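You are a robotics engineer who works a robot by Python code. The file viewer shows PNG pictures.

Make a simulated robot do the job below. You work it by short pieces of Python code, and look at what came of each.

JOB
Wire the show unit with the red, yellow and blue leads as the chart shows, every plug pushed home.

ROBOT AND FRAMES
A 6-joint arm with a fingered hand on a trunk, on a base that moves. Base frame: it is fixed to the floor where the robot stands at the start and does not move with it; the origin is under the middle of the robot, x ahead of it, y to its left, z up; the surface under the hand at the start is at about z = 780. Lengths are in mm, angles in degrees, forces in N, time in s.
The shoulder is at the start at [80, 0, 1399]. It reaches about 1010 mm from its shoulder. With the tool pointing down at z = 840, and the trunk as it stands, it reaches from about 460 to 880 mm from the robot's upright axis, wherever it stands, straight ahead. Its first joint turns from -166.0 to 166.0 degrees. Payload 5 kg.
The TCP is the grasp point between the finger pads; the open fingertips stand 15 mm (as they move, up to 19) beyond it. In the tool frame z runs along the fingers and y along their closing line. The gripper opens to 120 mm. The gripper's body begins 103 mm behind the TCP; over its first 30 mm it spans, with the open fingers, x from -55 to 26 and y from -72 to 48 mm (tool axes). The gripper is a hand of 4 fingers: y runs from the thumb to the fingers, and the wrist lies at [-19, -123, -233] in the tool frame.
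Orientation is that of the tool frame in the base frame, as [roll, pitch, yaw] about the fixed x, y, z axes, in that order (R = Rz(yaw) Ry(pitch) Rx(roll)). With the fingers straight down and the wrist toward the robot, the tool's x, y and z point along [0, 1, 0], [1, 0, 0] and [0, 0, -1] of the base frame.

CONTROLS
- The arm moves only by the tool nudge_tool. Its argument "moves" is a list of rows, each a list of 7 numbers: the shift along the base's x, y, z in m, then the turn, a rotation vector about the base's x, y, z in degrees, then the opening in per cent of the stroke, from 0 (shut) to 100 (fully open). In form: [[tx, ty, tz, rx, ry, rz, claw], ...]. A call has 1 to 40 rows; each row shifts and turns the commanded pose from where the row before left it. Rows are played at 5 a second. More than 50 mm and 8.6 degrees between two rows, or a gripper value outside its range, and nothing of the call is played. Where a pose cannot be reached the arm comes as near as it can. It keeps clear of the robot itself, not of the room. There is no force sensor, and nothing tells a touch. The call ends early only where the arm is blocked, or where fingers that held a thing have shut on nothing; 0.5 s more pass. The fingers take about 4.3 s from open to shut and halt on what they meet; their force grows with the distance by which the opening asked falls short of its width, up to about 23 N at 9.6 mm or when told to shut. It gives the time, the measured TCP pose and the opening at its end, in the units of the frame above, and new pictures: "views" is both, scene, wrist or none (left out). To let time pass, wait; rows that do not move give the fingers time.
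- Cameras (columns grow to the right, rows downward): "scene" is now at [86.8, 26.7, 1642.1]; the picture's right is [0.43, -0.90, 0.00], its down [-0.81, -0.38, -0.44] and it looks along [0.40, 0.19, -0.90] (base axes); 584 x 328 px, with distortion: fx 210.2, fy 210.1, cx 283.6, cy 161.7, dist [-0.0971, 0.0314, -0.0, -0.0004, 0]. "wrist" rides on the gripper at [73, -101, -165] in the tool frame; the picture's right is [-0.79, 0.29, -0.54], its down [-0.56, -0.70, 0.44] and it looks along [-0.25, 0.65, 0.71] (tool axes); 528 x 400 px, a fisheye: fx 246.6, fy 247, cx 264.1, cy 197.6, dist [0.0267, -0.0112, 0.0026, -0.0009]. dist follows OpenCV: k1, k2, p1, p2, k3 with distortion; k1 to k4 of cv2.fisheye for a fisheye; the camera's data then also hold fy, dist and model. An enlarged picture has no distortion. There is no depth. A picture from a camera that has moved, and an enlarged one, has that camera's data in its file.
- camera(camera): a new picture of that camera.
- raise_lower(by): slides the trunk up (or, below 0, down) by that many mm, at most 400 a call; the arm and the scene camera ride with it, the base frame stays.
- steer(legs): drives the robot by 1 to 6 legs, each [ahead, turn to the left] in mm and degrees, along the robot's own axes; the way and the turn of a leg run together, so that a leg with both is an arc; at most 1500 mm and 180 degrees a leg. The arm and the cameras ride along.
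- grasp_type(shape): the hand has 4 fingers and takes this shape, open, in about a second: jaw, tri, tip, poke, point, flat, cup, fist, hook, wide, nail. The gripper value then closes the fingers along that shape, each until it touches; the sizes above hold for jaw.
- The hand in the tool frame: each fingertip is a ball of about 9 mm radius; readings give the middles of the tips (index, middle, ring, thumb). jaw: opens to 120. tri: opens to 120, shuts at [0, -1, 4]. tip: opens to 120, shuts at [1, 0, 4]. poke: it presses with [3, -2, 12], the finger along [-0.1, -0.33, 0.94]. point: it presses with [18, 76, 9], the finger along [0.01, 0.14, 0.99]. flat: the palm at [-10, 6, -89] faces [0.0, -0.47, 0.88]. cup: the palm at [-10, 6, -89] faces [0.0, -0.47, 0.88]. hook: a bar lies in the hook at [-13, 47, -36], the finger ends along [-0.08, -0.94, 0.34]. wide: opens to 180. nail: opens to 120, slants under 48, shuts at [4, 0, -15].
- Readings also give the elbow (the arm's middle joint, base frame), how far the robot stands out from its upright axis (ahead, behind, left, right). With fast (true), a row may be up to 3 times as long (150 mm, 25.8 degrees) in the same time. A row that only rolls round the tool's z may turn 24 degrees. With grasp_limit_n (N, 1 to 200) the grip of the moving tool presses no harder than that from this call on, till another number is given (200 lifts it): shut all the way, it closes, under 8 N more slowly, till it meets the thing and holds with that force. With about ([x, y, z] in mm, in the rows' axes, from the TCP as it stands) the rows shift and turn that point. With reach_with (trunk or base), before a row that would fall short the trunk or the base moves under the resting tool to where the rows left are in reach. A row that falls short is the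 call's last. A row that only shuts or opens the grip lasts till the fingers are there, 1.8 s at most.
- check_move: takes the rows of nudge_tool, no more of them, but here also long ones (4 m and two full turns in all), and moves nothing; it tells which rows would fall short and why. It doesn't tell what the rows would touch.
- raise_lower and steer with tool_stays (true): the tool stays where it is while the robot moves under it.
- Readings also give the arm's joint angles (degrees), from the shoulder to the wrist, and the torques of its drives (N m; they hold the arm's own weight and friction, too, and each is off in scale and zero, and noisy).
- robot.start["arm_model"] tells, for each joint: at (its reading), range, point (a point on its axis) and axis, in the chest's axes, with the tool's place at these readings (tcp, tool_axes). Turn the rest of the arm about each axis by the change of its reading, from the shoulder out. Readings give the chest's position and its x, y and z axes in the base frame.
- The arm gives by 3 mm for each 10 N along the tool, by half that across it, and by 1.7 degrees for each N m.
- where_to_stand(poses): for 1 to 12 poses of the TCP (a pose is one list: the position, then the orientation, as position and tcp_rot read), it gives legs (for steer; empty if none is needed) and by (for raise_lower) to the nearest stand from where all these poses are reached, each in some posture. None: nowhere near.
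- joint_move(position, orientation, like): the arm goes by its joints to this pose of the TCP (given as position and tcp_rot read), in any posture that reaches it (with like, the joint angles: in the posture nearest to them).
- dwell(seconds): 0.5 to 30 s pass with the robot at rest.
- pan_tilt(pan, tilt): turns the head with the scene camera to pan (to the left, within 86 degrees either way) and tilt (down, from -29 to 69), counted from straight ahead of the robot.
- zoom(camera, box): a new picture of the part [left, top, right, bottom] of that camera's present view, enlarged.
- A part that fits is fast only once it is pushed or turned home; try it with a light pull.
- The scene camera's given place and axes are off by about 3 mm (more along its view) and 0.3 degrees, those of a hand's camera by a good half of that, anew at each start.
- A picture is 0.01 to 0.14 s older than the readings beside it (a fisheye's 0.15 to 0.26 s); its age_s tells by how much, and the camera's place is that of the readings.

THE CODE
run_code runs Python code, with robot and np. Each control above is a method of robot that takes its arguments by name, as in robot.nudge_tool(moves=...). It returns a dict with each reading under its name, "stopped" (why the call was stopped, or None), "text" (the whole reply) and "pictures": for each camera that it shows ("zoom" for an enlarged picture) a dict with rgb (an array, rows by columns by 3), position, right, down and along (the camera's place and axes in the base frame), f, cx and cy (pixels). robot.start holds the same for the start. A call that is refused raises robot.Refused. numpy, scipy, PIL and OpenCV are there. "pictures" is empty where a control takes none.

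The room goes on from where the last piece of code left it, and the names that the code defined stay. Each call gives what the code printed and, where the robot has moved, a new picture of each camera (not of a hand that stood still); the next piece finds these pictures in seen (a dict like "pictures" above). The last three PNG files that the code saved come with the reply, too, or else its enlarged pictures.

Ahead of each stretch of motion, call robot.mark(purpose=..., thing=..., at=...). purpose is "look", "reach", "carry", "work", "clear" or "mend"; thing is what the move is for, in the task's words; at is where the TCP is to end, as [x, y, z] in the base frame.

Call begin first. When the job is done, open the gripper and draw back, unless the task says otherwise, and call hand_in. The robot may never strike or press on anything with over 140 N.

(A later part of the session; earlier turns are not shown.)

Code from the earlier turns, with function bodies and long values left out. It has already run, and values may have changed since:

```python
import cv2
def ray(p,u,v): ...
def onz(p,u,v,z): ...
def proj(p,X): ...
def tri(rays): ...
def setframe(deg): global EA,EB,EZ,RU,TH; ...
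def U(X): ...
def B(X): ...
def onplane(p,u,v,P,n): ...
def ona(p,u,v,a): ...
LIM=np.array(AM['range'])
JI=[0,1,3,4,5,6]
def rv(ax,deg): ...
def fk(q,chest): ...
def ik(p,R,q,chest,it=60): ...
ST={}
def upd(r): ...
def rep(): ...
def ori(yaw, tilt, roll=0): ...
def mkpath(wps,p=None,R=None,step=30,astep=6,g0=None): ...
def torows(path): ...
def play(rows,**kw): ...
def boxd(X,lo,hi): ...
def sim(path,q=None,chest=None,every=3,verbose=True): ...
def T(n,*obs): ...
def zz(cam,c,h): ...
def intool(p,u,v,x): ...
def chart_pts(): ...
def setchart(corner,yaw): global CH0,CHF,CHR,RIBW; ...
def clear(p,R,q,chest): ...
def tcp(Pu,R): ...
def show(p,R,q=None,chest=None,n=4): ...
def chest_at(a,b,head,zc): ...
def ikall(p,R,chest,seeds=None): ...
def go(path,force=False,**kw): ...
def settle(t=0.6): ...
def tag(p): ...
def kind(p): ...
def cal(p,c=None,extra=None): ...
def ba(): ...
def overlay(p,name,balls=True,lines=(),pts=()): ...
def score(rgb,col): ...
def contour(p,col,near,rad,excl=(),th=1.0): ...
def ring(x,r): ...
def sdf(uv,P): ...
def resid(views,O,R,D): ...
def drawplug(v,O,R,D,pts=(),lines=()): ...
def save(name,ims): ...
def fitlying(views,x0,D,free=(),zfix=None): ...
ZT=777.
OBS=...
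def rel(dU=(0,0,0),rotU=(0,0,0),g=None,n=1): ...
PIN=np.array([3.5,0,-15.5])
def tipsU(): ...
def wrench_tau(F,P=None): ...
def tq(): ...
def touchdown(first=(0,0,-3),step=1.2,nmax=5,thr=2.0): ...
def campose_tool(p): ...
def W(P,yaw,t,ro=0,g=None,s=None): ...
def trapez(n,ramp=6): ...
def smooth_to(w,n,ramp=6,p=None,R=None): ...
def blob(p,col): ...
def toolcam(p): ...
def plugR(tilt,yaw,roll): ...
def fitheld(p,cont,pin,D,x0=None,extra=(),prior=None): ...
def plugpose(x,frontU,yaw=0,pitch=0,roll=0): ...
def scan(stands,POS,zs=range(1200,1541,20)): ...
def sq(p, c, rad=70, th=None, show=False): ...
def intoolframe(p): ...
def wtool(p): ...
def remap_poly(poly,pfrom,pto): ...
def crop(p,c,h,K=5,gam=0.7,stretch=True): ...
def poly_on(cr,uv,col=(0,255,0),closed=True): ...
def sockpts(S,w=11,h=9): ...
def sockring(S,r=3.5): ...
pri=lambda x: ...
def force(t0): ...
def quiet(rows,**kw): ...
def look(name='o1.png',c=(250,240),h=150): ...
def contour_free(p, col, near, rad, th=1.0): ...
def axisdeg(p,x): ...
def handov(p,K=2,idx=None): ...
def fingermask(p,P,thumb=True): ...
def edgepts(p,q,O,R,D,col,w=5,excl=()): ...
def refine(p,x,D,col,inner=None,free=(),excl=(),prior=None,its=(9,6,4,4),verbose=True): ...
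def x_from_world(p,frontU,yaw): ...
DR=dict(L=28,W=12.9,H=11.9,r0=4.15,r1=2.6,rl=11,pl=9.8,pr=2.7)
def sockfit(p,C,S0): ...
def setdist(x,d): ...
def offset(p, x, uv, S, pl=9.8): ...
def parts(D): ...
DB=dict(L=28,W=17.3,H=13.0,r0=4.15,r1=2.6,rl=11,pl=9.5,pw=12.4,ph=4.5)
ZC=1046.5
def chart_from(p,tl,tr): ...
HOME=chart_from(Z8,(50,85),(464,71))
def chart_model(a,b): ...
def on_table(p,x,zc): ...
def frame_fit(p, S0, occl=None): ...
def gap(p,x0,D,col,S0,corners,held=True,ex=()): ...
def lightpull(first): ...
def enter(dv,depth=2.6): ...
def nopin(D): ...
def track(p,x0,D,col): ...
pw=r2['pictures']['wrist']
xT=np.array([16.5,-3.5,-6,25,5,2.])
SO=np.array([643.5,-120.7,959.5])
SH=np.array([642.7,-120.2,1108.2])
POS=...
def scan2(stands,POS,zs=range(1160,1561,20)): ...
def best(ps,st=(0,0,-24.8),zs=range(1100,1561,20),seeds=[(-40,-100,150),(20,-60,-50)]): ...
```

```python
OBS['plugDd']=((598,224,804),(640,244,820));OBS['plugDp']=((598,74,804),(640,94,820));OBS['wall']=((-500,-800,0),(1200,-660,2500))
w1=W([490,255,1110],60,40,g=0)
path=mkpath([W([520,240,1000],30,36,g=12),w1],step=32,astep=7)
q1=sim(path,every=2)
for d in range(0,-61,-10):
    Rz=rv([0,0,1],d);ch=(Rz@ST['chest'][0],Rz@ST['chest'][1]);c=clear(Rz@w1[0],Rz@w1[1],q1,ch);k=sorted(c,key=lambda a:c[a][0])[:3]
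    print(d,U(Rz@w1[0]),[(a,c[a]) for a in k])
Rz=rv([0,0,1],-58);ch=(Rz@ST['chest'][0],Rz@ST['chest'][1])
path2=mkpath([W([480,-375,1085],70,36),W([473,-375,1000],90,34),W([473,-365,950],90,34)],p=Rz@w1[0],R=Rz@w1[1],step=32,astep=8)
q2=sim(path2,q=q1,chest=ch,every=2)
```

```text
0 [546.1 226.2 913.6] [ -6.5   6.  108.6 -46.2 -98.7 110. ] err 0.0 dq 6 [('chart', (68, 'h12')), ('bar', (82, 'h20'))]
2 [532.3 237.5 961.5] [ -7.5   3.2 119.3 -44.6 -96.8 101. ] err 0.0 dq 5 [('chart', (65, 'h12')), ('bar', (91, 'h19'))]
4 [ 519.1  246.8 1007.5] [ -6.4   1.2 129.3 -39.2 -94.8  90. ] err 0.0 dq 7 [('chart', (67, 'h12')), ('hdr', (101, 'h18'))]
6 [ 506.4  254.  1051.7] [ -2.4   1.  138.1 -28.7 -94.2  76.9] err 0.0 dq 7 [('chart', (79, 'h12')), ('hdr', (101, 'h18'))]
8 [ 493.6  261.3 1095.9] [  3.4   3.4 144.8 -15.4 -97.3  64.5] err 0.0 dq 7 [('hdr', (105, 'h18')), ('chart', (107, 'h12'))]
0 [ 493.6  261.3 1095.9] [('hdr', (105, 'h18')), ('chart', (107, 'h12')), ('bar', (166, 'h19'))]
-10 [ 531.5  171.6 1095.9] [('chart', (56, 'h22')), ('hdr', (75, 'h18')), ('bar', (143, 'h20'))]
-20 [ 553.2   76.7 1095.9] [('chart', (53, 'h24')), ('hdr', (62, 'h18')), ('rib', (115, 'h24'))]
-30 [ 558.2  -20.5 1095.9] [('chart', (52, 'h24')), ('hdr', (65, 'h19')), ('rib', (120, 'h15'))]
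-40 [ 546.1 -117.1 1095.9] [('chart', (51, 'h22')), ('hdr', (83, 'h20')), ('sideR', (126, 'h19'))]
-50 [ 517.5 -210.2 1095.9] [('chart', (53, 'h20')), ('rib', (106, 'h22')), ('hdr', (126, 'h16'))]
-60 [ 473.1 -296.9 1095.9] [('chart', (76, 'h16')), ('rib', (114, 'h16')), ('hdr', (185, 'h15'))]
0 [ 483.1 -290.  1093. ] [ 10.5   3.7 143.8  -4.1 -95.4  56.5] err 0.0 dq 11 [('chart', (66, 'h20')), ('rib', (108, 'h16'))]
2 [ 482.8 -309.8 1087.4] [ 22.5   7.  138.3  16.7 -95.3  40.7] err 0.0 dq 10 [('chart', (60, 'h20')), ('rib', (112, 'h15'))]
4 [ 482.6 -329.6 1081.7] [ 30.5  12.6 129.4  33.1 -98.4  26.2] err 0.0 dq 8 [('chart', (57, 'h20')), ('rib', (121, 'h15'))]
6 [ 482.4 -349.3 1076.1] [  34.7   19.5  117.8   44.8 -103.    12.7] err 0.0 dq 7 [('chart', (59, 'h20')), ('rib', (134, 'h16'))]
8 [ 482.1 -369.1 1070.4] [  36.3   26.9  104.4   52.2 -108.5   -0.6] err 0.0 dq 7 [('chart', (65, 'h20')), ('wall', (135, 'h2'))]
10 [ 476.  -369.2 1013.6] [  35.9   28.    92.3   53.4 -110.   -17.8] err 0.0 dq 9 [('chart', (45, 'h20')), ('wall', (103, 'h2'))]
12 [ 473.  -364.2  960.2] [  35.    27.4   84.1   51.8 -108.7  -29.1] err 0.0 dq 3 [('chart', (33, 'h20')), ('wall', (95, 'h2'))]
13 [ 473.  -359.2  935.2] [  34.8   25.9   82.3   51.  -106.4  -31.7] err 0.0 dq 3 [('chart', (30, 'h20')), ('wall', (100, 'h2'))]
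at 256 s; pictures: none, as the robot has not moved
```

```python
w1=W([505,245,1104],46,42,g=4)
path=mkpath([W([525,238,1000],26,36,g=14),w1],step=32,astep=7)
q1=sim(path,every=3)
for d in range(0,-66,-16):
    Rz=rv([0,0,1],d);ch=(Rz@ST['chest'][0],Rz@ST['chest'][1]);c=clear(Rz@w1[0],Rz@w1[1],q1,ch);k=sorted(c,key=lambda a:c[a][0])[:2]
    print(d,U(Rz@w1[0]),[(a,c[a]) for a in k]);assert c[k[0]][0]>35
robot.mark(purpose='reach',thing='chart stand (to slide it back to its place)',at=[float(v) for v in W([473,-350,950],90,34)[0]])
go(path)
assert np.linalg.norm(ST['p']-w1[0])<6
upd(robot.steer(legs=[[0,-62]]));rep()
upd(robot.pan_tilt(pan=12,tilt=58))
```

```text
0 [547.4 225.7 913.6] [ -6.5   6.5 108.  -46.5 -99.3 110.7] err 0.0 dq 5 [('chart', (69, 'h12')), ('bar', (81, 'h20'))]
3 [530.6 240.8 985.4] [ -8.2   3.9 122.1 -45.4 -98.2  99.4] err 0.0 dq 4 [('chart', (69, 'h12')), ('bar', (95, 'h19'))]
6 [ 515.5  248.1 1064. ] [ -4.5   3.  137.1 -35.  -96.5  82.6] err 0.0 dq 6 [('chart', (83, 'h12')), ('hdr', (99, 'h18'))]
7 [ 510.4  250.6 1090.1] [ -2.4   3.7 141.3 -30.  -97.1  77.1] err 0.0 dq 6 [('chart', (99, 'h12')), ('hdr', (100, 'h18'))]
0 [ 510.4  250.6 1090.1] [('chart', (99, 'h12')), ('hdr', (100, 'h18'))]
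-16 [ 559.7  100.2 1090.1] [('chart', (46, 'h24')), ('hdr', (64, 'h19'))]
-32 [ 565.6  -58.  1090.1] [('chart', (43, 'h22')), ('hdr', (66, 'h20'))]
-48 [ 527.7 -211.6 1090.1] [('chart', (46, 'h20')), ('rib', (97, 'h22'))]
-64 [ 449.  -348.9 1090.1] [('chart', (85, 'h15')), ('rib', (125, 'h15'))]
t 258.1 stop None | U [ 511.3  251.7 1089.4] open 5.1 q [ -2.7   3.6   0.  141.2 -30.6 -96.5  77.3] 
 tips [[5.2, 11.3, -14.9], [-11.7, -4.1, -57.3], [-32.6, -7.3, -65.9], [2.8, -13.3, -17.1]] 
 torq [-0.69, 10.62, 0.09, 8.0, -0.77, 1.74, 0.06] chest [  -0.6    0.4 1396.2] [1.8, -2.1, 58.1]
t 261.6 stop None | U [ 458.7 -340.  1088.9] open 5.6 q [ -2.7   3.7   0.  141.2 -30.5 -96.5  77.4] 
 tips [[4.9, 12.4, -15.0], [-12.3, -4.2, -54.9], [-32.6, -7.3, -65.9], [2.8, -13.3, -17.1]] 
 torq [-0.91, 11.56, 0.13, 7.83, -0.77, 1.57, 0.05] chest [  -0.5    0.1 1396.8] [-3.3, -1.9, -4.8]
at 263 s; pictures: scene, wrist
```

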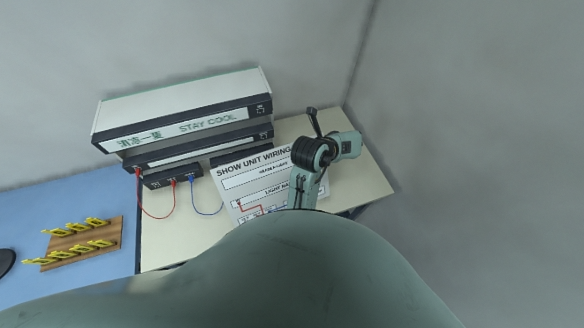

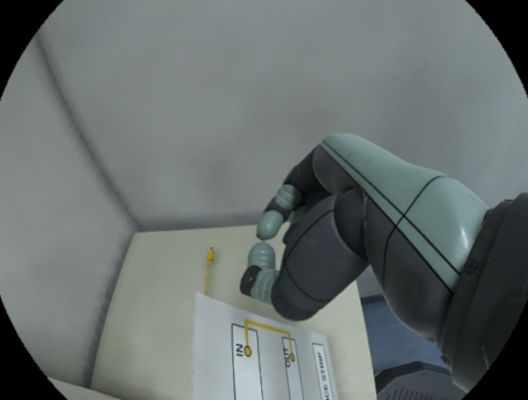

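```python
pw1=tag(zz('wrist',(205,275),75));ps1=zz('scene',(215,180),62);ps2=zz('scene',(350,160),70)
save('a.png',[pw1['rgb']]);save('b.png',[ps1['rgb']]);save('c.png',[ps2['rgb']])
print(pw1['rgb'].shape,ps1['rgb'].shape)
pwR=tag(zz('wrist',(210,256),33))
```

```text
(528, 528, 3) (327, 584, 3)
at 263 s; pictures: a.png, b.png, c.png
```

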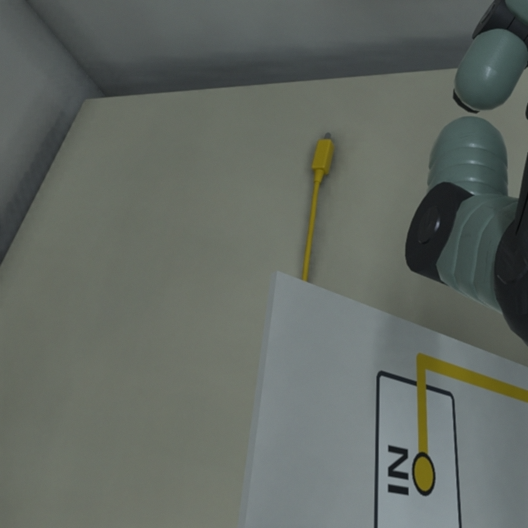

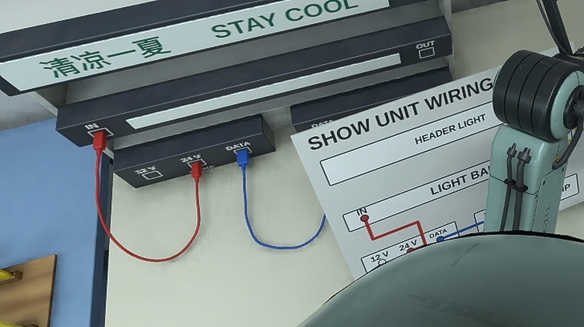

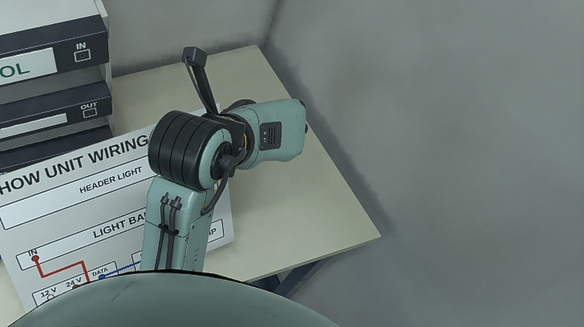

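```python
q=cal(pw1)
print('TR',U(onz(q,278,271,ZC)),'plug tip',U(onz(q,328,133,783)),'rear',U(onz(q,317,183,783)),'table',U(onz(q,85,99,ZT)),U(onz(q,450,70,ZT)))
q=cal(ps1);print('TL',U(onz(q,291,135,ZC)),'blue',[U(onz(q,*uv,779))[:2] for uv in[(244,205),(250,232),(262,244),(280,247),(300,245),(318,233),(326,214)]])
q=cal(ps2);print('TR',U(onz(q,220,103,ZC)),'BR',U(onz(q,233,242,781)),'table',U(onz(q,381,236,ZT)),U(onz(q,256,45,ZT)),'strip',U(onz(q,109,124,848)))
save('a.png',[pwR['rgb']])
```

```text
TR [ 526.9 -321.4 1046.5] plug tip [ 623.2 -561.5  783. ] rear [ 624.7 -513.   783. ] table [ 881.1 -626.6  777. ] [ 518.2 -626.4  777. ]
TL [ 492.3   95.4 1046.5] blue [array([551.4, 250.2]), array([497.9, 244.1]), array([470.3, 226.4]), array([455.9, 197.9]), array([449.2, 165.2]), array([461.1, 133. ]), array([491.3, 114.6])]
TR [ 527.1 -324.2 1046.5] BR [ 377.5 -335.1  781. ] table [ 300.4 -629.8  777. ] [ 878. -626.  777.] strip [ 688.5 -167.   848. ]
at 263 s; pictures: a.png
```

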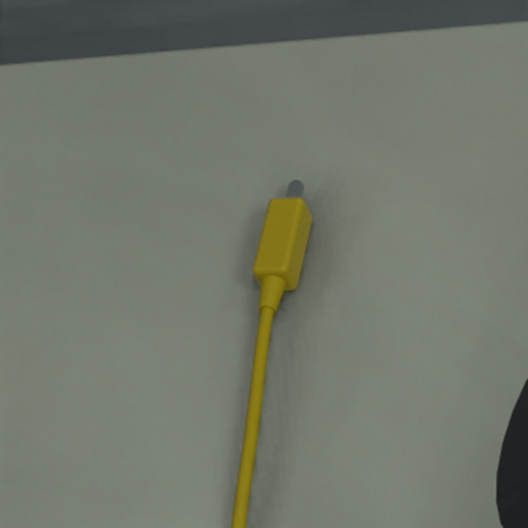

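```python
path2=mkpath([W([466,-378,1060],45,38,g=0),W([470,-372,985],80,34),W([472,-352,950],88,34)],step=32,astep=8)
q2=sim(path2,every=2)
go(path2);settle()
p=tag(zz('wrist',(240,245),70));save('a.png',[p['rgb']])
```

```text
0 [ 460.4 -344.  1083.6] [  3.    2.5 141.2 -20.5 -92.4  70.3] err 0.0 dq 10 [('chart', (78, 'h15')), ('rib', (115, 'h15'))]
2 [ 463.4 -352.3 1072.7] [ 14.5   2.6 139.1   0.5 -88.4  53.8] err 0.0 dq 10 [('chart', (76, 'h16')), ('rib', (115, 'h15'))]
4 [ 466.3 -360.7 1061.9] [ 23.7   5.9 133.2  19.4 -89.3  37.3] err 0.0 dq 9 [('chart', (74, 'h16')), ('rib', (119, 'h15'))]
6 [ 469.3 -369.  1051.1] [ 29.5  11.3 124.3  34.1 -93.5  22.5] err 0.0 dq 7 [('chart', (73, 'h16')), ('rib', (127, 'h15'))]
8 [ 470.8 -371.8 1030.5] [ 31.8  15.7 114.2  43.5 -97.4   8.4] err 0.0 dq 7 [('chart', (65, 'h20')), ('rib', (130, 'h15'))]
10 [ 470.9 -369.1 1000.4] [  32.    19.1  104.    48.6 -100.8   -5.8] err 0.0 dq 7 [('chart', (50, 'h20')), ('rib', (126, 'h16'))]
12 [ 471.  -366.3  970.2] [  31.    23.1   93.    50.7 -104.9  -19.8] err 0.0 dq 7 [('chart', (38, 'h20')), ('wall', (116, 'h2'))]
14 [ 472.2 -346.2  935.2] [  29.1   22.9   87.2   50.9 -105.4  -28.3] err 0.0 dq 4 [('chart', (18, 'h20')), ('rib', (101, 'h16'))]
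t 266.3 stop None | U [ 472.7 -344.3  937. ] open 0.1 q [  29.    22.9    0.    87.4   51.1 -105.7  -28.3] 
 tips [[5.9, 6.7, -14.6], [-10.6, -4.2, -62.8], [-32.9, -7.7, -73.0], [2.8, -8.8, -17.3]] 
 torq [-0.32, 19.92, 0.05, 9.5, 1.54, 0.4, 0.1] chest [  -0.1   -0.  1396.8] [-3.3, -1.9, -4.8]
t 266.9 stop None | U [ 472.5 -344.4  937.4] open 0.1 q [  29.    22.9    0.    87.6   51.  -105.7  -28.2] 
 tips [[5.9, 6.7, -14.6], [-10.6, -4.2, -62.8], [-32.9, -7.7, -73.0], [2.8, -8.8, -17.3]] 
 torq [-0.31, 19.57, -0.05, 9.3, 1.63, 0.41, 0.08] chest [  -0.4    0.2 1396.8] [-3.3, -1.9, -4.8]
at 267 s; pictures: scene, wrist, a.png
```

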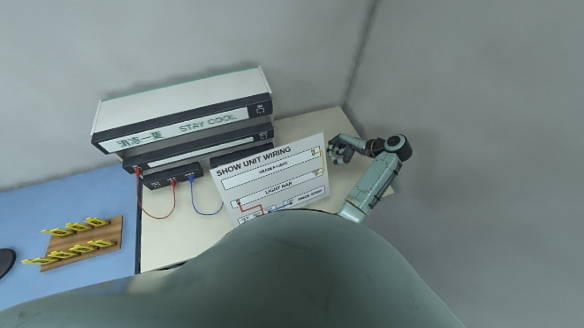

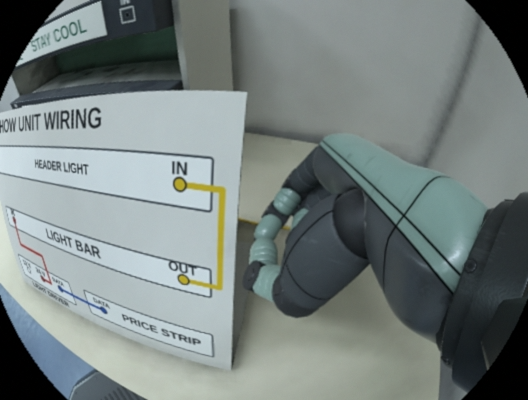

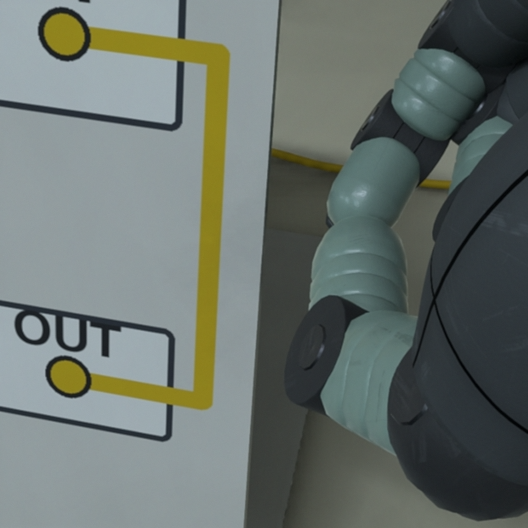

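```python
wend=W([466,-160,950],88,34)
robot.mark(purpose='work',thing='chart stand (slide back to its place)',at=[float(v) for v in wend[0]])
ST['t0']=tq()
go(smooth_to(W([467,-225,950],88,34),16,4))
ps1=zz('scene',(235,180),62);save('b.png',[cv2.resize(ps1['rgb'],None,fx=2,fy=2,interpolation=cv2.INTER_CUBIC)])
```

```text
t 270.6 stop None | U [ 467.4 -220.7  932.9] open 0.1 q [  20.7    8.5    0.   107.9   49.9 -103.3  -18.1] 
 tips [[7.2, 6.0, -16.1], [-11.0, -2.9, -70.0], [-33.6, -5.0, -78.5], [3.7, -6.9, -17.4]] 
 torq [-0.51, 14.79, 0.15, 9.19, 1.75, 0.6, 0.03] chest [  -0.2    0.2 1396.7] [-3.3, -1.9, -4.8]
at 271 s; pictures: scene, wrist, b.png
```

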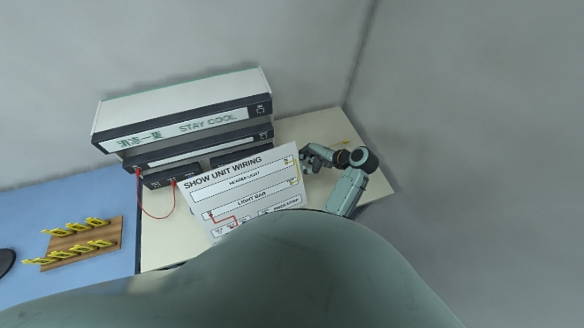

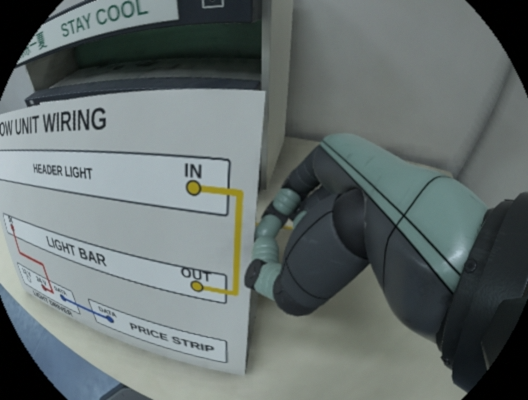

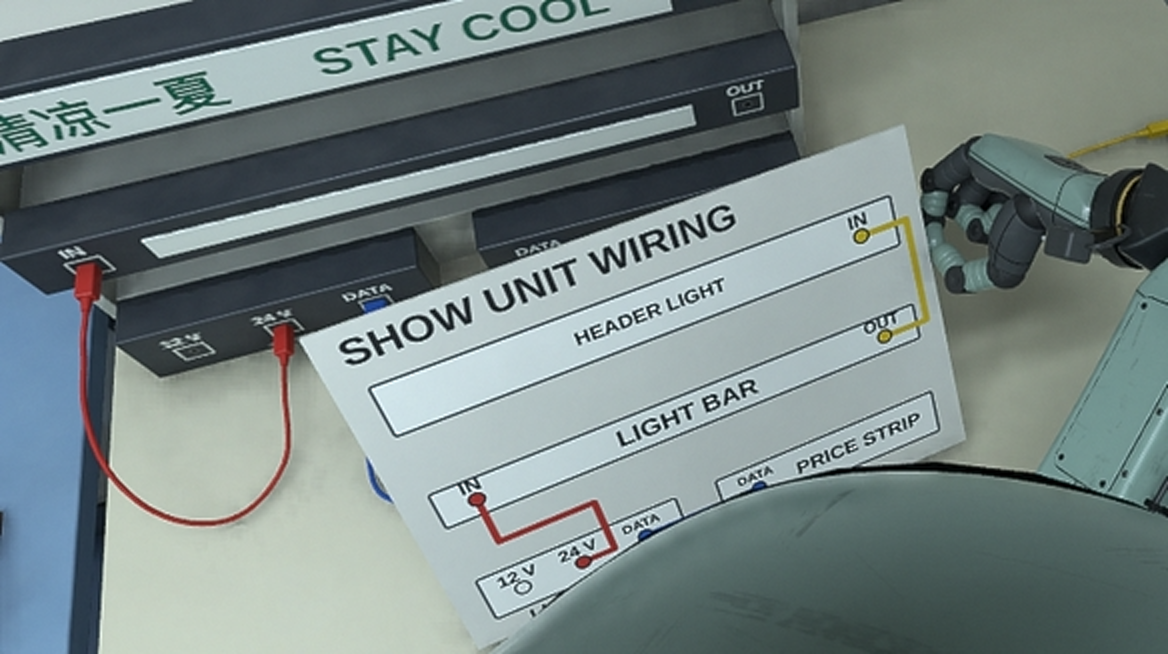

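```python
a,b=chart_from(ps1,(298/2-.25,335/2-.25),(904/2-.25,125/2-.25))
def chart_pts(a,b):
    d=(a-b)/np.linalg.norm(a-b);n=np.array([d[1],-d[0],0]);m=(a+b)/2
    return {'top':m[:2],'mid':(m-n*77)[:2],'bottom':(m-n*153)[:2],'BL':(a-n*153)[:2]}
h=chart_pts(*HOME);c=chart_pts(a,b);print({k:np.round(c[k]-h[k],1).tolist() for k in h},c['BL'])
```

```text
TL [478.6 207. ] TR [ 521.3 -211.8] mid [500.   -2.4] yaw 5.8 len 421
{'top': [-17.1, -61.1], 'mid': [-16.8, -65.0], 'bottom': [-16.6, -68.8], 'BL': [-27.2, -69.0]} [326.4 191.5]
at 271 s; pictures: none, as the robot has not moved
```

```python
go(smooth_to(W([465,-156,950],88,34),11,3))
ps1=zz('scene',(225,180),62);save('b.png',[cv2.resize(ps1['rgb'],None,fx=2,fy=2,interpolation=cv2.INTER_CUBIC)])
```

```text
t 273.3 stop None | U [ 465.1 -150.   936.2] open 0.1 q [  14.1    1.7    0.   116.8   48.3 -100.4  -12.7] 
 tips [[5.8, 7.4, -14.8], [-11.0, -2.9, -70.0], [-33.6, -5.0, -78.5], [2.0, -7.0, -16.3]] 
 torq [-0.3, 11.13, -0.05, 8.92, 1.68, 0.63, 0.05] chest [  -0.5    0.2 1396.8] [-3.3, -1.9, -4.8]
at 273 s; pictures: scene, wrist, b.png
```

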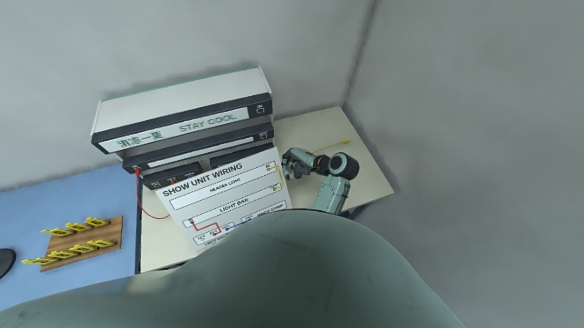

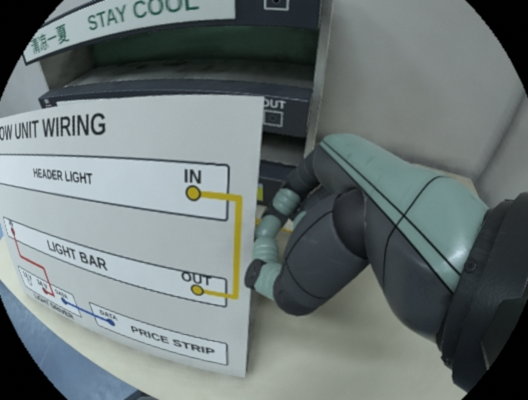

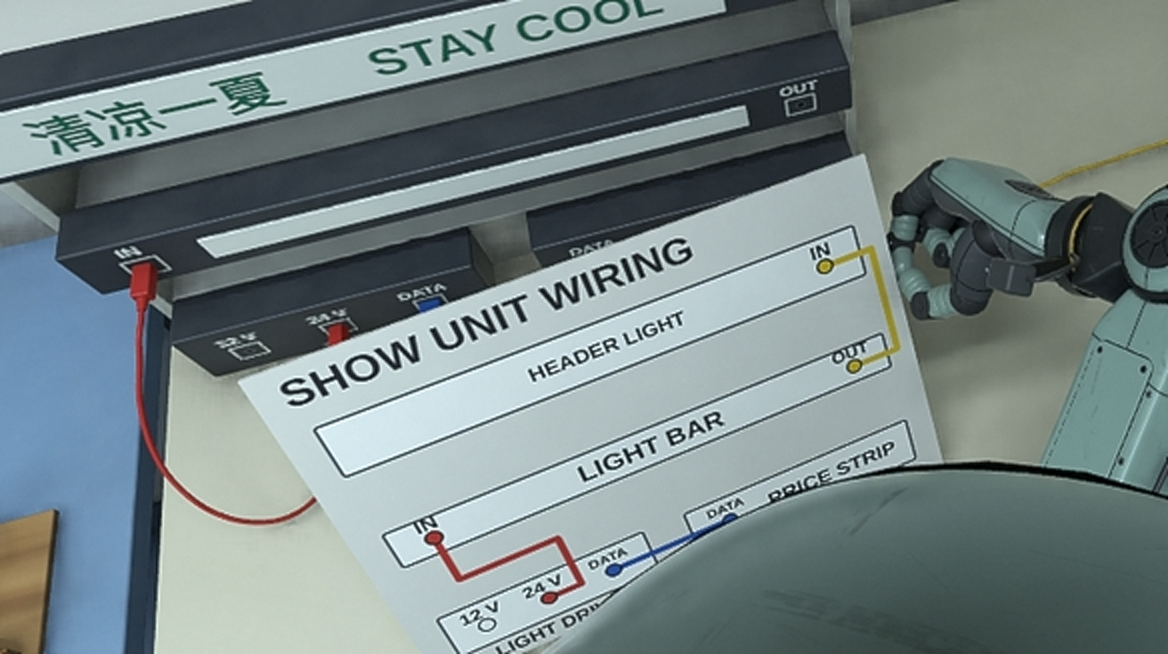

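```python
a,b=chart_from(ps1,(239/2-.25,379/2-.25),(863/2-.25,154/2-.25));chart_model(a,b);CNOW=(a,b)
c=chart_pts(a,b);print({k:np.round(c[k]-h[k],1).tolist() for k in h},c['BL'])
pwO=tag(zz('wrist',(273,119),33));psO=zz('scene',(263,123),28)
save('a.png',[pwO['rgb'],psO['rgb']])
```

```text
TL [468.  275.3] TR [ 516.9 -140.6] mid [492.4  67.4] yaw 6.7 len 419
{'top': [-24.7, 8.6], 'mid': [-24.2, 3.6], 'bottom': [-23.8, -1.4], 'BL': [-37.5, -3.1]} [316.  257.4]
at 273 s; pictures: a.png
```

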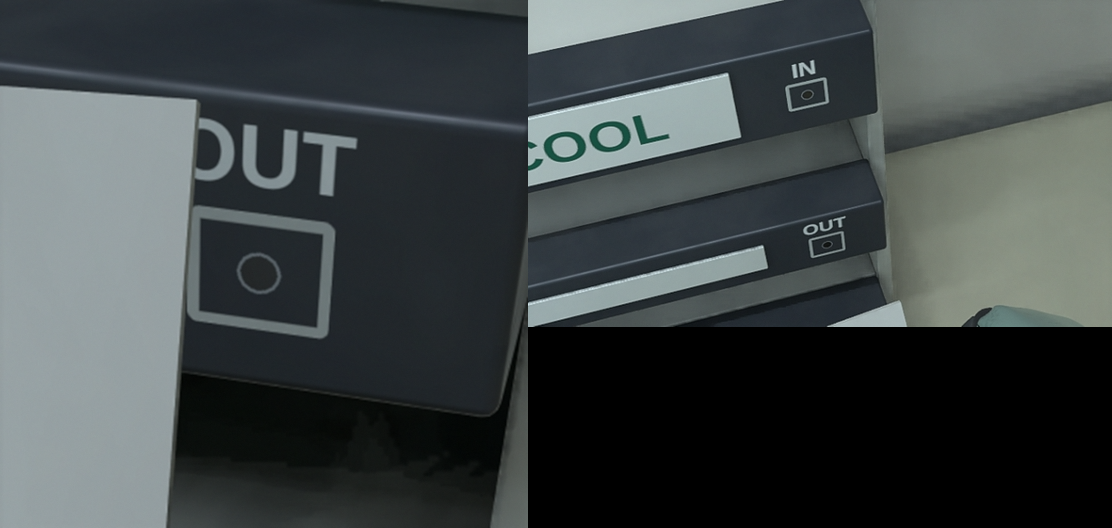

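```python
uv,C=sq(pwO,(259,273),95);uv2,C2=sq(psO,(826.5-528,244),28);uv3,C3=sq(psO,(807-528,95),32)
X,e=tri([ray(cal(pwO),*uv),ray(cal(psO),*uv2)]);print('OUT',U(X),e,sockfit(pwO,C,SO),'hdr',ona(cal(psO),*uv3,U(X)[0]))
SO1=U(X)
# wall corner
def hray(p,u,v):
    o,d=ray(cal(p),u,v);return U(o)[:2],U(d)[:2]
(o1,d1),(o2,d2)=hray(pw1,60,47),hray(ps2,270,20)
s=np.linalg.solve(np.c_[d1,-d2],o2-o1);print('wall corner',o1+s[0]*d1)
wh=W([624,-536,813+108],88,-20,g=20)
path=mkpath([W([470,-195,950],88,30,g=2),wh],step=36,astep=7)
q1=sim(path,every=3)
ch=(ST['chest'][0]-[0,0,108],ST['chest'][1])
for w in (W([624,-536,789],88,-20),W([612,-607,795],88,-24)): show(w[0],w[1],q1,ch)
robot.mark(purpose='reach',thing='yellow lead (right plug, to draw the lead clear of the unit)',at=[float(v) for v in W([624,-536,789],88,-20)[0]])
go(path)
assert np.linalg.norm(ST['p']-wh[0])<8
upd(robot.raise_lower(by=-106));rep()
p=look('o1.png',(264,264),264)
```

```text
OUT [ 644.4 -121.2  957.4] [0.023446754916242905, 0.02344675491624839] (array([ 640.6, -122. ,  959.6]), np.float64(0.23357978977355742)) hdr [ 644.4 -120.8 1105.5]
wall corner [ 906.7 -667.6]
0 [ 467.6 -170.1  935.5] [  15.1    3.5  115.3   47.1 -100.9  -14.6] err 0.0 dq 2 [('chart', (22, 'h16')), ('rib', (105, 'h16'))]
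3 [ 498.1 -254.7  929.9] [ 16.5  11.7 107.9  39.1 -99.5 -23.1] err 0.0 dq 3 [('chart', (99, 'h15')), ('bar', (125, 'h18'))]
6 [ 540.  -351.3  922.5] [ 16.4  20.3  97.1  29.3 -92.4 -33.5] err 0.0 dq 4 [('table', (151, 'h20')), ('chart', (168, 'h0'))]
9 [ 581.8 -448.   915. ] [ 16.1  28.4  83.6  20.8 -80.6 -43.3] err 0.0 dq 5 [('table', (143, 'h20')), ('wall', (167, 'h9'))]
12 [ 623.7 -544.6  907.6] [ 15.9  37.3  65.3  13.9 -63.5 -51.9] err 0.0 dq 7 [('wall', (87, 'h22')), ('table', (134, 'h20'))]
[ 15.9  37.   61.8  14.4 -59.8 -53. ] err 0.0 [('table', (2, 'h20')), ('wall', (87, 'h22')), ('chart', (144, 'el')), ('foot', (184, 'el'))]
[ 20.1  43.9  49.3  16.4 -52.9 -60.8] err 0.0 [('table', (8, 'h20')), ('wall', (19, 'h22')), ('chart', (181, 'up')), ('foot', (226, 'up'))]
t 276.4 stop None | U [ 623.8 -545.1  906.4] open 23.6 q [ 16.   37.5   0.   65.1  13.8 -64.1 -52. ] 
 tips [[4.3, 20.8, -14.4], [-11.0, -4.2, -54.9], [-33.2, -8.7, -65.4], [1.9, -21.4, -17.1]] 
 torq [-0.77, 26.75, -0.07, 10.99, 0.5, 1.35, 0.07] chest [  -0.1   -0.2 1396.7] [-3.3, -1.9, -4.8]
t 278.1 stop None | U [ 624.3 -545.8  801.6] open 23.6 q [ 15.9  37.4   0.   65.2  13.7 -63.7 -52. ] 
 tips [[4.3, 20.8, -14.4], [-11.0, -4.2, -54.9], [-33.2, -8.7, -65.4], [1.9, -21.4, -17.1]] 
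 torq [-0.41, 25.79, 0.05, 10.69, 0.66, 1.39, 0.07] chest [   0.7    0.6 1291.7] [-3.3, -1.9, -4.8]
at 278 s; pictures: scene, wrist, o1.png
```

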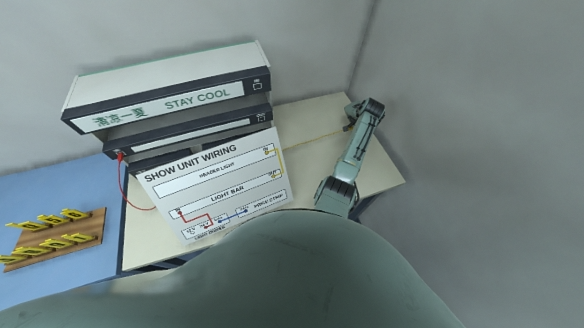

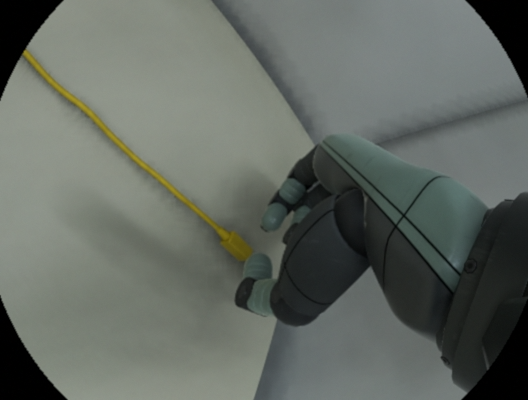

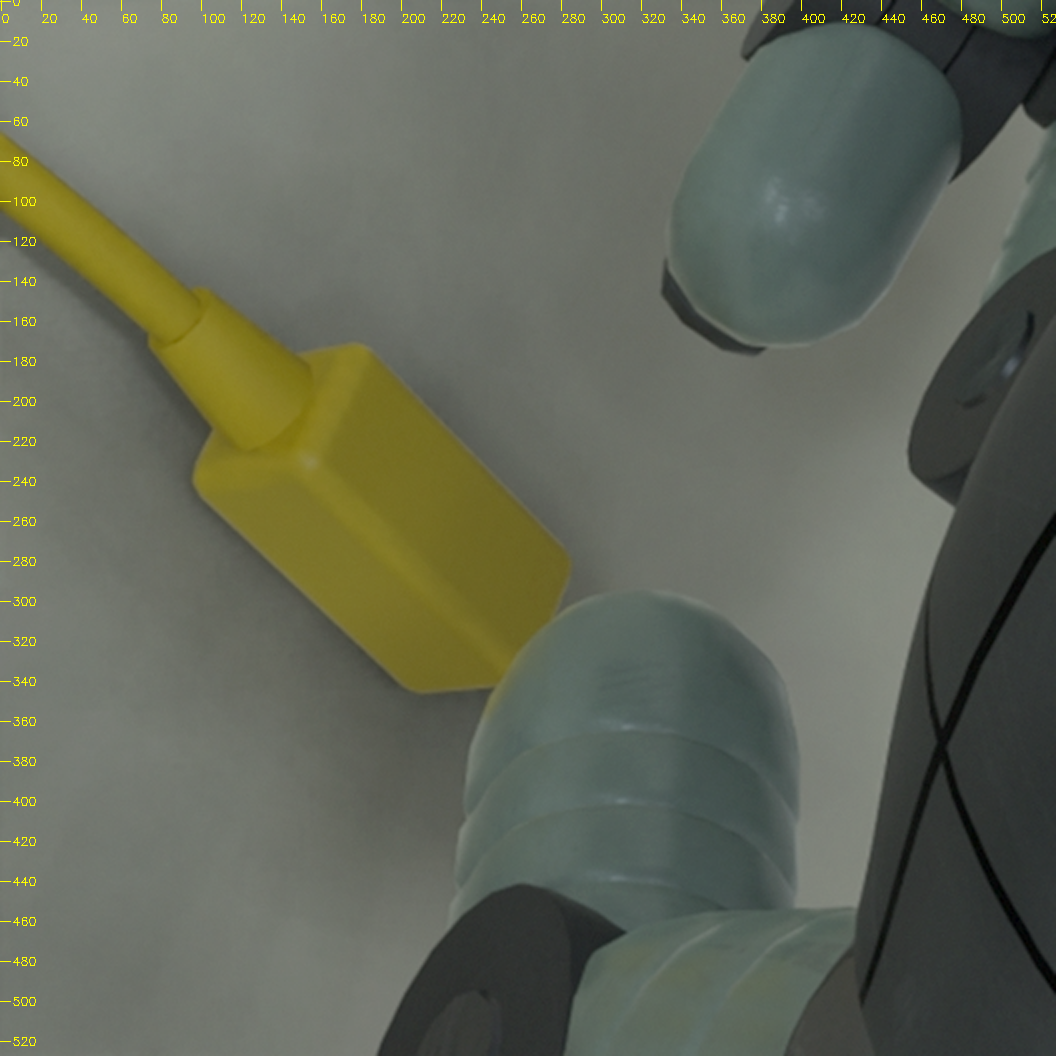

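```python
P1=contour(p,'y',(190,258),150,excl=[[(240,350),(270,300),(290,305),(260,360)],[(0,40),(105,138),(70,175),(0,120)]])
P0=contour(pwR,'y',(283,247),62)
O,R,d=fitlying([(p,P1)],[623,-552,783,-92],DR,zfix=783)
O0,R0,d0=fitlying([(pwR,P0)],[623,-552,783,-92],DR,zfix=783)
O2,R2,d2=fitlying([(p,P1)],[623,-552,783,-92],DR,free=('L','W','H'),zfix=783)
save('a.png',[drawplug((p,P1),O,R,d),drawplug((pwR,P0),O0,R0,d0)])
print(tipsU(),U(ST['p']+ST['R']@PIN))
pc=tag(robot.camera(camera='wrist')['pictures']['wrist'])
print([U(onz(cal(pc),*uv,779))[:2] for uv in[(25,55),(55,87),(85,108),(130,153),(180,195)]])
```

```text
front [ 624.2 -550.8  783. ] yaw -92.8 {} med res 0.60
front [ 624.  -552.1  783. ] yaw -91.2 {} med res 0.99
front [ 624.2 -551.5  783. ] yaw -92.7 {'L': 28.5, 'W': 11.9, 'H': 13.1} med res 0.33
[array([ 645.5, -537.5,  813.6]), array([ 603.3, -537.5,  817.1])] [ 624.7 -537.2  815. ]
[array([ 610.6, -312.5]), array([ 613.4, -348.9]), array([ 620.4, -375.3]), array([ 622.2, -421. ]), array([ 626.9, -470.2])]
at 278 s; pictures: a.png
```

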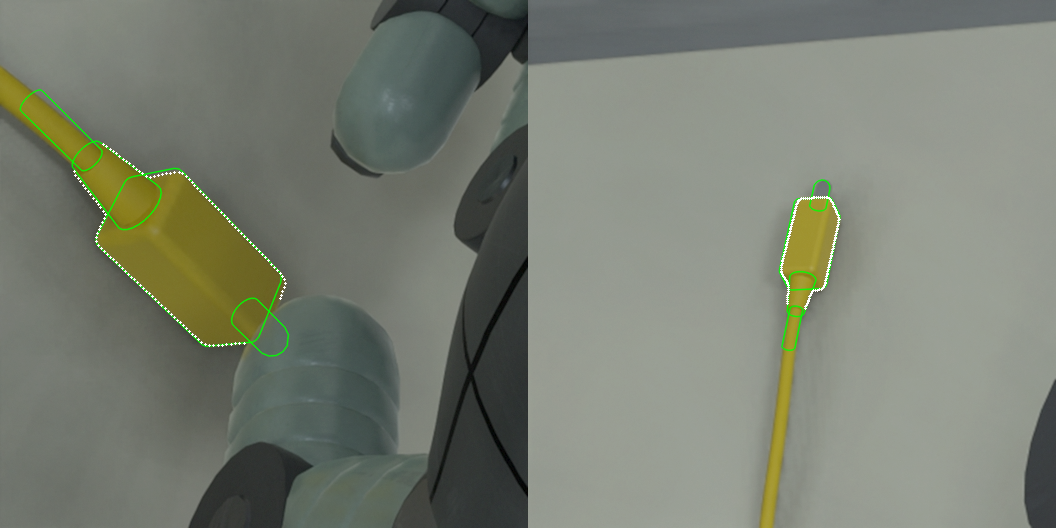

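```python
play(rel((0,0,-17),n=2)+rel((0,0,-6)))
touchdown((0,0,-2),nmax=3)
```

```text
t 279.1 stop None | U [ 622.1 -545.9  777.8] open 23.6 q [ 16.   37.    0.   62.1  14.2 -60.4 -53. ] 
 tips [[4.3, 20.8, -14.4], [-11.0, -4.2, -54.9], [-33.2, -8.7, -65.4], [1.9, -21.4, -17.1]] 
 torq [-0.12, 26.41, 0.02, 10.83, 0.68, 1.35, 0.08] chest [   0.8    0.4 1291.7] [-3.3, -1.9, -4.8]
t 279.4 stop None | U [ 624.  -544.9  779.3] open 24.0 q [ 15.9  37.    0.   62.   14.2 -60.1 -53. ] 
 tips [[4.2, 21.4, -15.0], [-11.0, -4.2, -54.9], [-33.2, -8.7, -65.4], [1.9, -21.4, -17.1]] 
 torq [-0.91, 24.67, 0.07, 9.51, 0.67, 0.84, 0.1] chest [   0.7    0.5 1291.7] [-3.3, -1.9, -4.8]
  F~3.7 [-0.79, -1.74, -1.32, -0.01, -0.51, 0.02] [array([ 645.7, -536.5,  791.9]), array([ 602.9, -536.5,  794.8])]
at 279 s; pictures: scene, wrist
```

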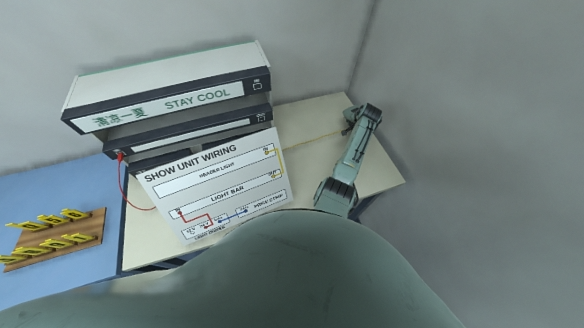

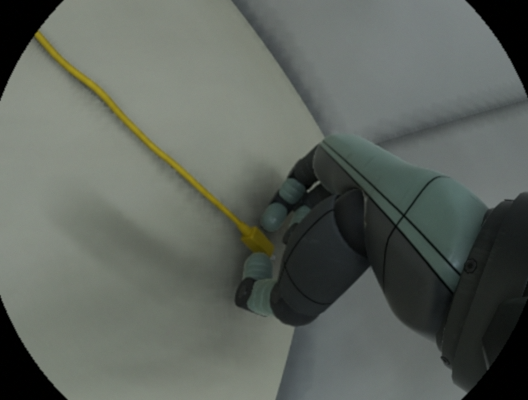

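```python
p2=look('o1.png',(290,230),200)
P2=contour(p2,'y',blob(p2,'y'),125)
O,R,d=fitlying([(p2,P2)],[624,-551,783,-92.7],dict(DR,W=11.9,H=12.9))
Pc,Rc=wtool(p2);print('pinch by cam',U(Pc+Rc@PIN),'by tcp',U(ST['p']+ST['R']@PIN))
O,R,d=fitlying([(p2,P2),(p,P1)],[624,-551,783,-92.7],dict(DR,W=11.9,H=12.9))
```

```text
front [ 623.7 -550.2  784.3] yaw -92.5 {} med res 0.43
pinch by cam [ 625.  -536.8  790.3] by tcp [ 624.3 -536.3  792.7]
front [ 622.7 -549.3  785.5] yaw -92.7 {} med res 0.57
at 279 s; pictures: o1.png
```

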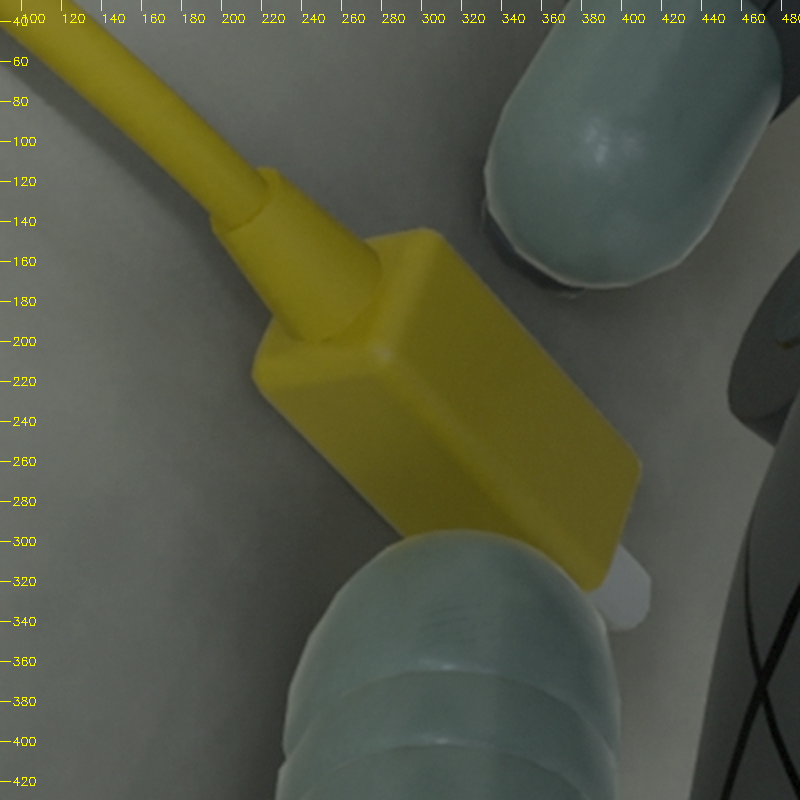

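```python
play(rel((0,0,-1))+rel(g=0,n=5),grasp_limit_n=5)
robot.mark(purpose='work',thing='yellow lead (draw it clear of the price strip)',at=[float(v) for v in W([610,-607,792],88,-22)[0]])
play(rel((0,0,8)))
p3=look('o1.png',(290,230),200)
ps=zz('scene',(300,138),36);save('b.png',[cv2.resize(ps['rgb'],None,fx=2,fy=2,interpolation=cv2.INTER_CUBIC)])
```

```text
t 281.7 stop None | U [ 623.8 -543.9  777.9] open 8.5 q [ 15.9  37.    0.   61.8  14.3 -60.  -53.1] 
 tips [[4.9, 11.3, -14.0], [-10.8, -4.2, -66.1], [-33.0, -6.7, -74.8], [3.2, -14.6, -17.1]] 
 torq [0.28, 23.21, 0.09, 8.95, 0.09, 0.72, 0.09] chest [   0.5    0.9 1291.7] [-3.3, -1.9, -4.8]
t 282.4 stop None | U [ 624.4 -543.   783.3] open 7.7 q [ 15.9  36.9   0.   63.   14.1 -61.2 -52.7] 
 tips [[4.9, 11.3, -14.0], [-10.8, -4.2, -66.1], [-33.4, -5.6, -74.8], [3.2, -14.6, -17.1]] 
 torq [-0.38, 26.31, 0.13, 10.66, 0.54, 1.38, 0.14] chest [   0.7    0.6 1291.6] [-3.3, -1.9, -4.8]
at 282 s; pictures: scene, wrist, o1.png, b.png
```

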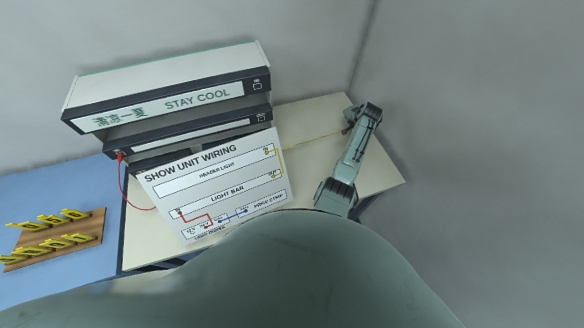

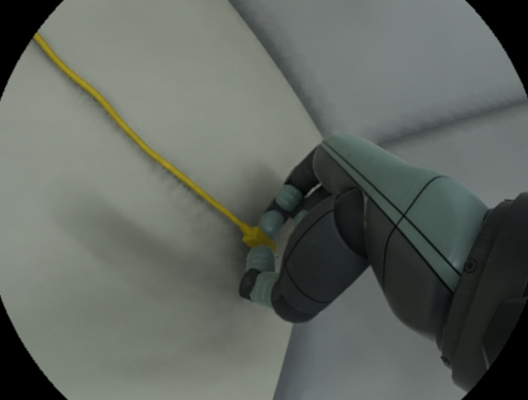

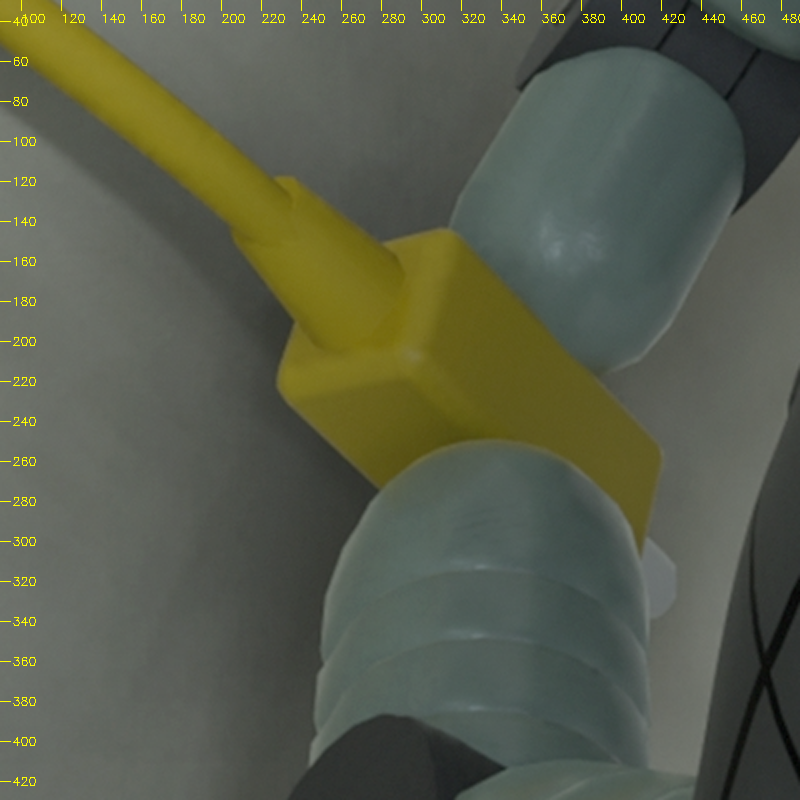

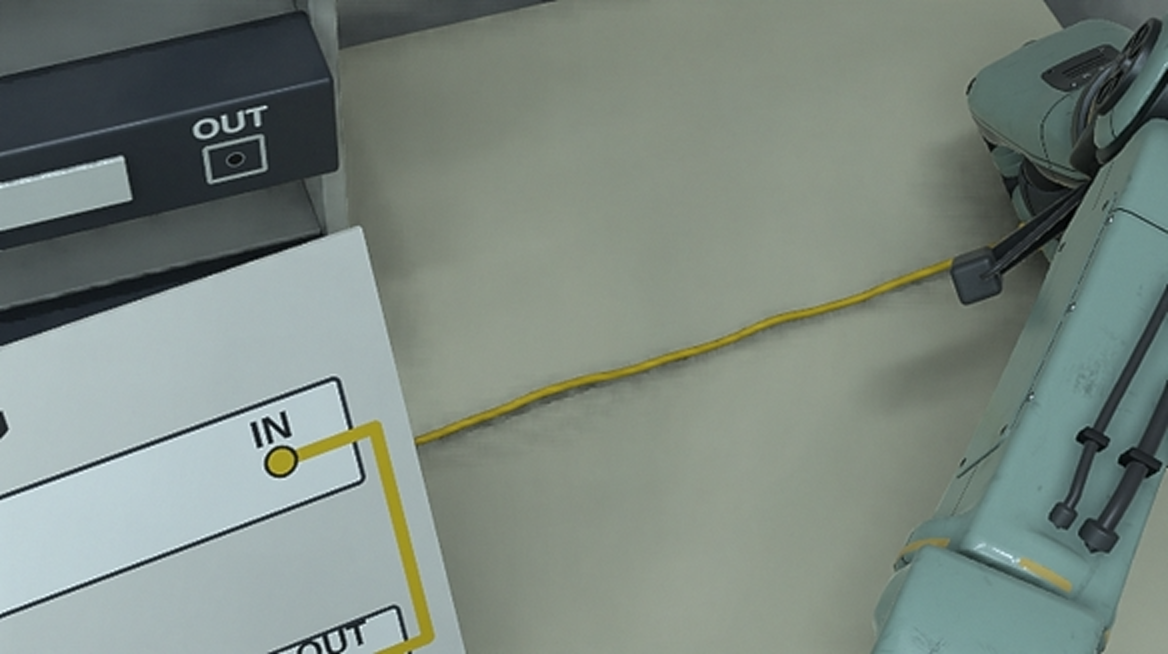

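```python
cr=crop(pw,(317,139),20,12,stretch=False);save('a.png',[cr[0]])
print(U(onz(cal(pw),316.5,139,783)),U(onz(cal(pw),319.5,135.5,783)))
OBS['low']=((642,-167,777.),(850,434,848));OBS['bar']=((642,-167,928),(850,434,992));OBS['hdr']=((641,-167,1074),(850,434,1150));OBS['wall']=((-500,-800,0),(1200,-665,2500))
for b_ in (-175,-182,-190):
    for t in (28,33):
        print(b_,t);w=W([597,b_,789],93,t);show(w[0],w[1],n=6)
```

```text
[ 604.3 -126.7  783. ] [ 603.4 -144.2  783. ]
-175 28
[  3.4  16.3  90.   41.1 -86.6 -21.4] err 0.0 [('table', (2, 'h20')), ('low', (3, 'h18')), ('sideR', (27, 'h18')), ('chart', (33, 'h0')), ('foot', (34, 'h15')), ('bar', (66, 'h10'))]
-175 33
[  4.8  17.3  86.6  45.3 -87.2 -21.2] err 0.0 [('table', (2, 'h20')), ('low', (4, 'h19')), ('sideR', (28, 'h18')), ('foot', (35, 'h15')), ('chart', (48, 'h0')), ('bar', (72, 'h10'))]
-182 28
[  4.   16.8  89.2  41.3 -86.9 -22. ] err 0.0 [('table', (2, 'h20')), ('low', (9, 'h19')), ('sideR', (29, 'h18')), ('chart', (40, 'h0')), ('foot', (41, 'h15')), ('bar', (70, 'h10'))]
-182 33
[  5.5  17.9  85.7  45.5 -87.5 -21.9] err 0.0 [('table', (2, 'h20')), ('low', (9, 'h19')), ('sideR', (30, 'h18')), ('foot', (41, 'h15')), ('chart', (55, 'h0')), ('bar', (75, 'h10'))]
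-190 28
[  4.8  17.5  88.3  41.6 -87.1 -22.8] err 0.0 [('table', (2, 'h20')), ('low', (16, 'h19')), ('sideR', (32, 'h18')), ('chart', (48, 'h0')), ('foot', (48, 'h15')), ('bar', (74, 'h10'))]
-190 33
[  6.2  18.6  84.7  45.7 -87.8 -22.6] err 0.0 [('table', (2, 'h20')), ('low', (17, 'h19')), ('sideR', (33, 'h18')), ('foot', (49, 'h15')), ('chart', (62, 'h0')), ('bar', (80, 'h10'))]
at 282 s; pictures: a.png
```

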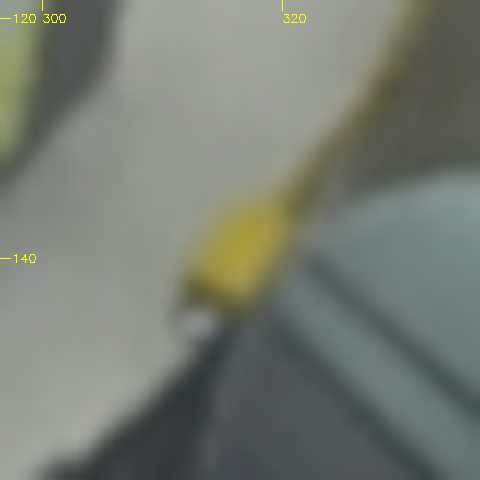

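```python
pp=U(ST['p']+ST['R']@PIN);print(pp)
path=smooth_to(W([610,-604,798.5],92,-22),9,3);sim(path,every=4)
go(path);settle()
p3=look('o1.png',(264,264),264)
ps=zz('scene',(300,138),36);save('b.png',[cv2.resize(ps['rgb'],None,fx=2,fy=2,interpolation=cv2.INTER_CUBIC)])
```

```text
[ 624.8 -534.4  796.7]
0 [ 623.8 -546.3  783.4] [ 16.1  37.3  62.1  14.4 -60.8 -53.4] err 0.0 dq 1 [('table', (9, 'h20')), ('wall', (90, 'h22'))]
4 [ 616.4 -583.   784.5] [ 19.1  41.2  55.   18.  -58.1 -60.3] err 0.0 dq 2 [('table', (10, 'h20')), ('wall', (56, 'h22'))]
8 [ 610.3 -613.   785.4] [ 21.4  45.1  47.5  21.3 -55.4 -66.5] err 0.0 dq 1 [('table', (11, 'h20')), ('wall', (27, 'h22'))]
t 284.5 stop None | U [ 609.2 -615.1  785.7] open 8.2 q [ 21.5  45.1   0.   47.6  21.6 -55.5 -66.6] 
 tips [[4.9, 11.3, -14.0], [-11.3, -4.3, -62.9], [-33.0, -6.4, -73.0], [3.1, -16.5, -17.0]] 
 torq [-0.69, 28.77, 0.16, 10.73, 0.88, 1.31, 0.11] chest [   0.8    0.3 1291.7] [-3.3, -1.9, -4.8]
t 285.2 stop None | U [ 609.6 -614.9  785.7] open 8.2 q [ 21.5  45.1   0.   47.7  21.6 -55.4 -66.5] 
 tips [[4.9, 11.3, -14.0], [-11.3, -4.3, -62.9], [-33.0, -6.4, -73.0], [3.1, -16.5, -17.0]] 
 torq [-0.47, 28.14, 0.01, 10.88, 0.81, 1.17, 0.15] chest [   0.8    0.4 1291.7] [-3.3, -1.9, -4.8]
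at 285 s; pictures: scene, wrist, o1.png, b.png
```

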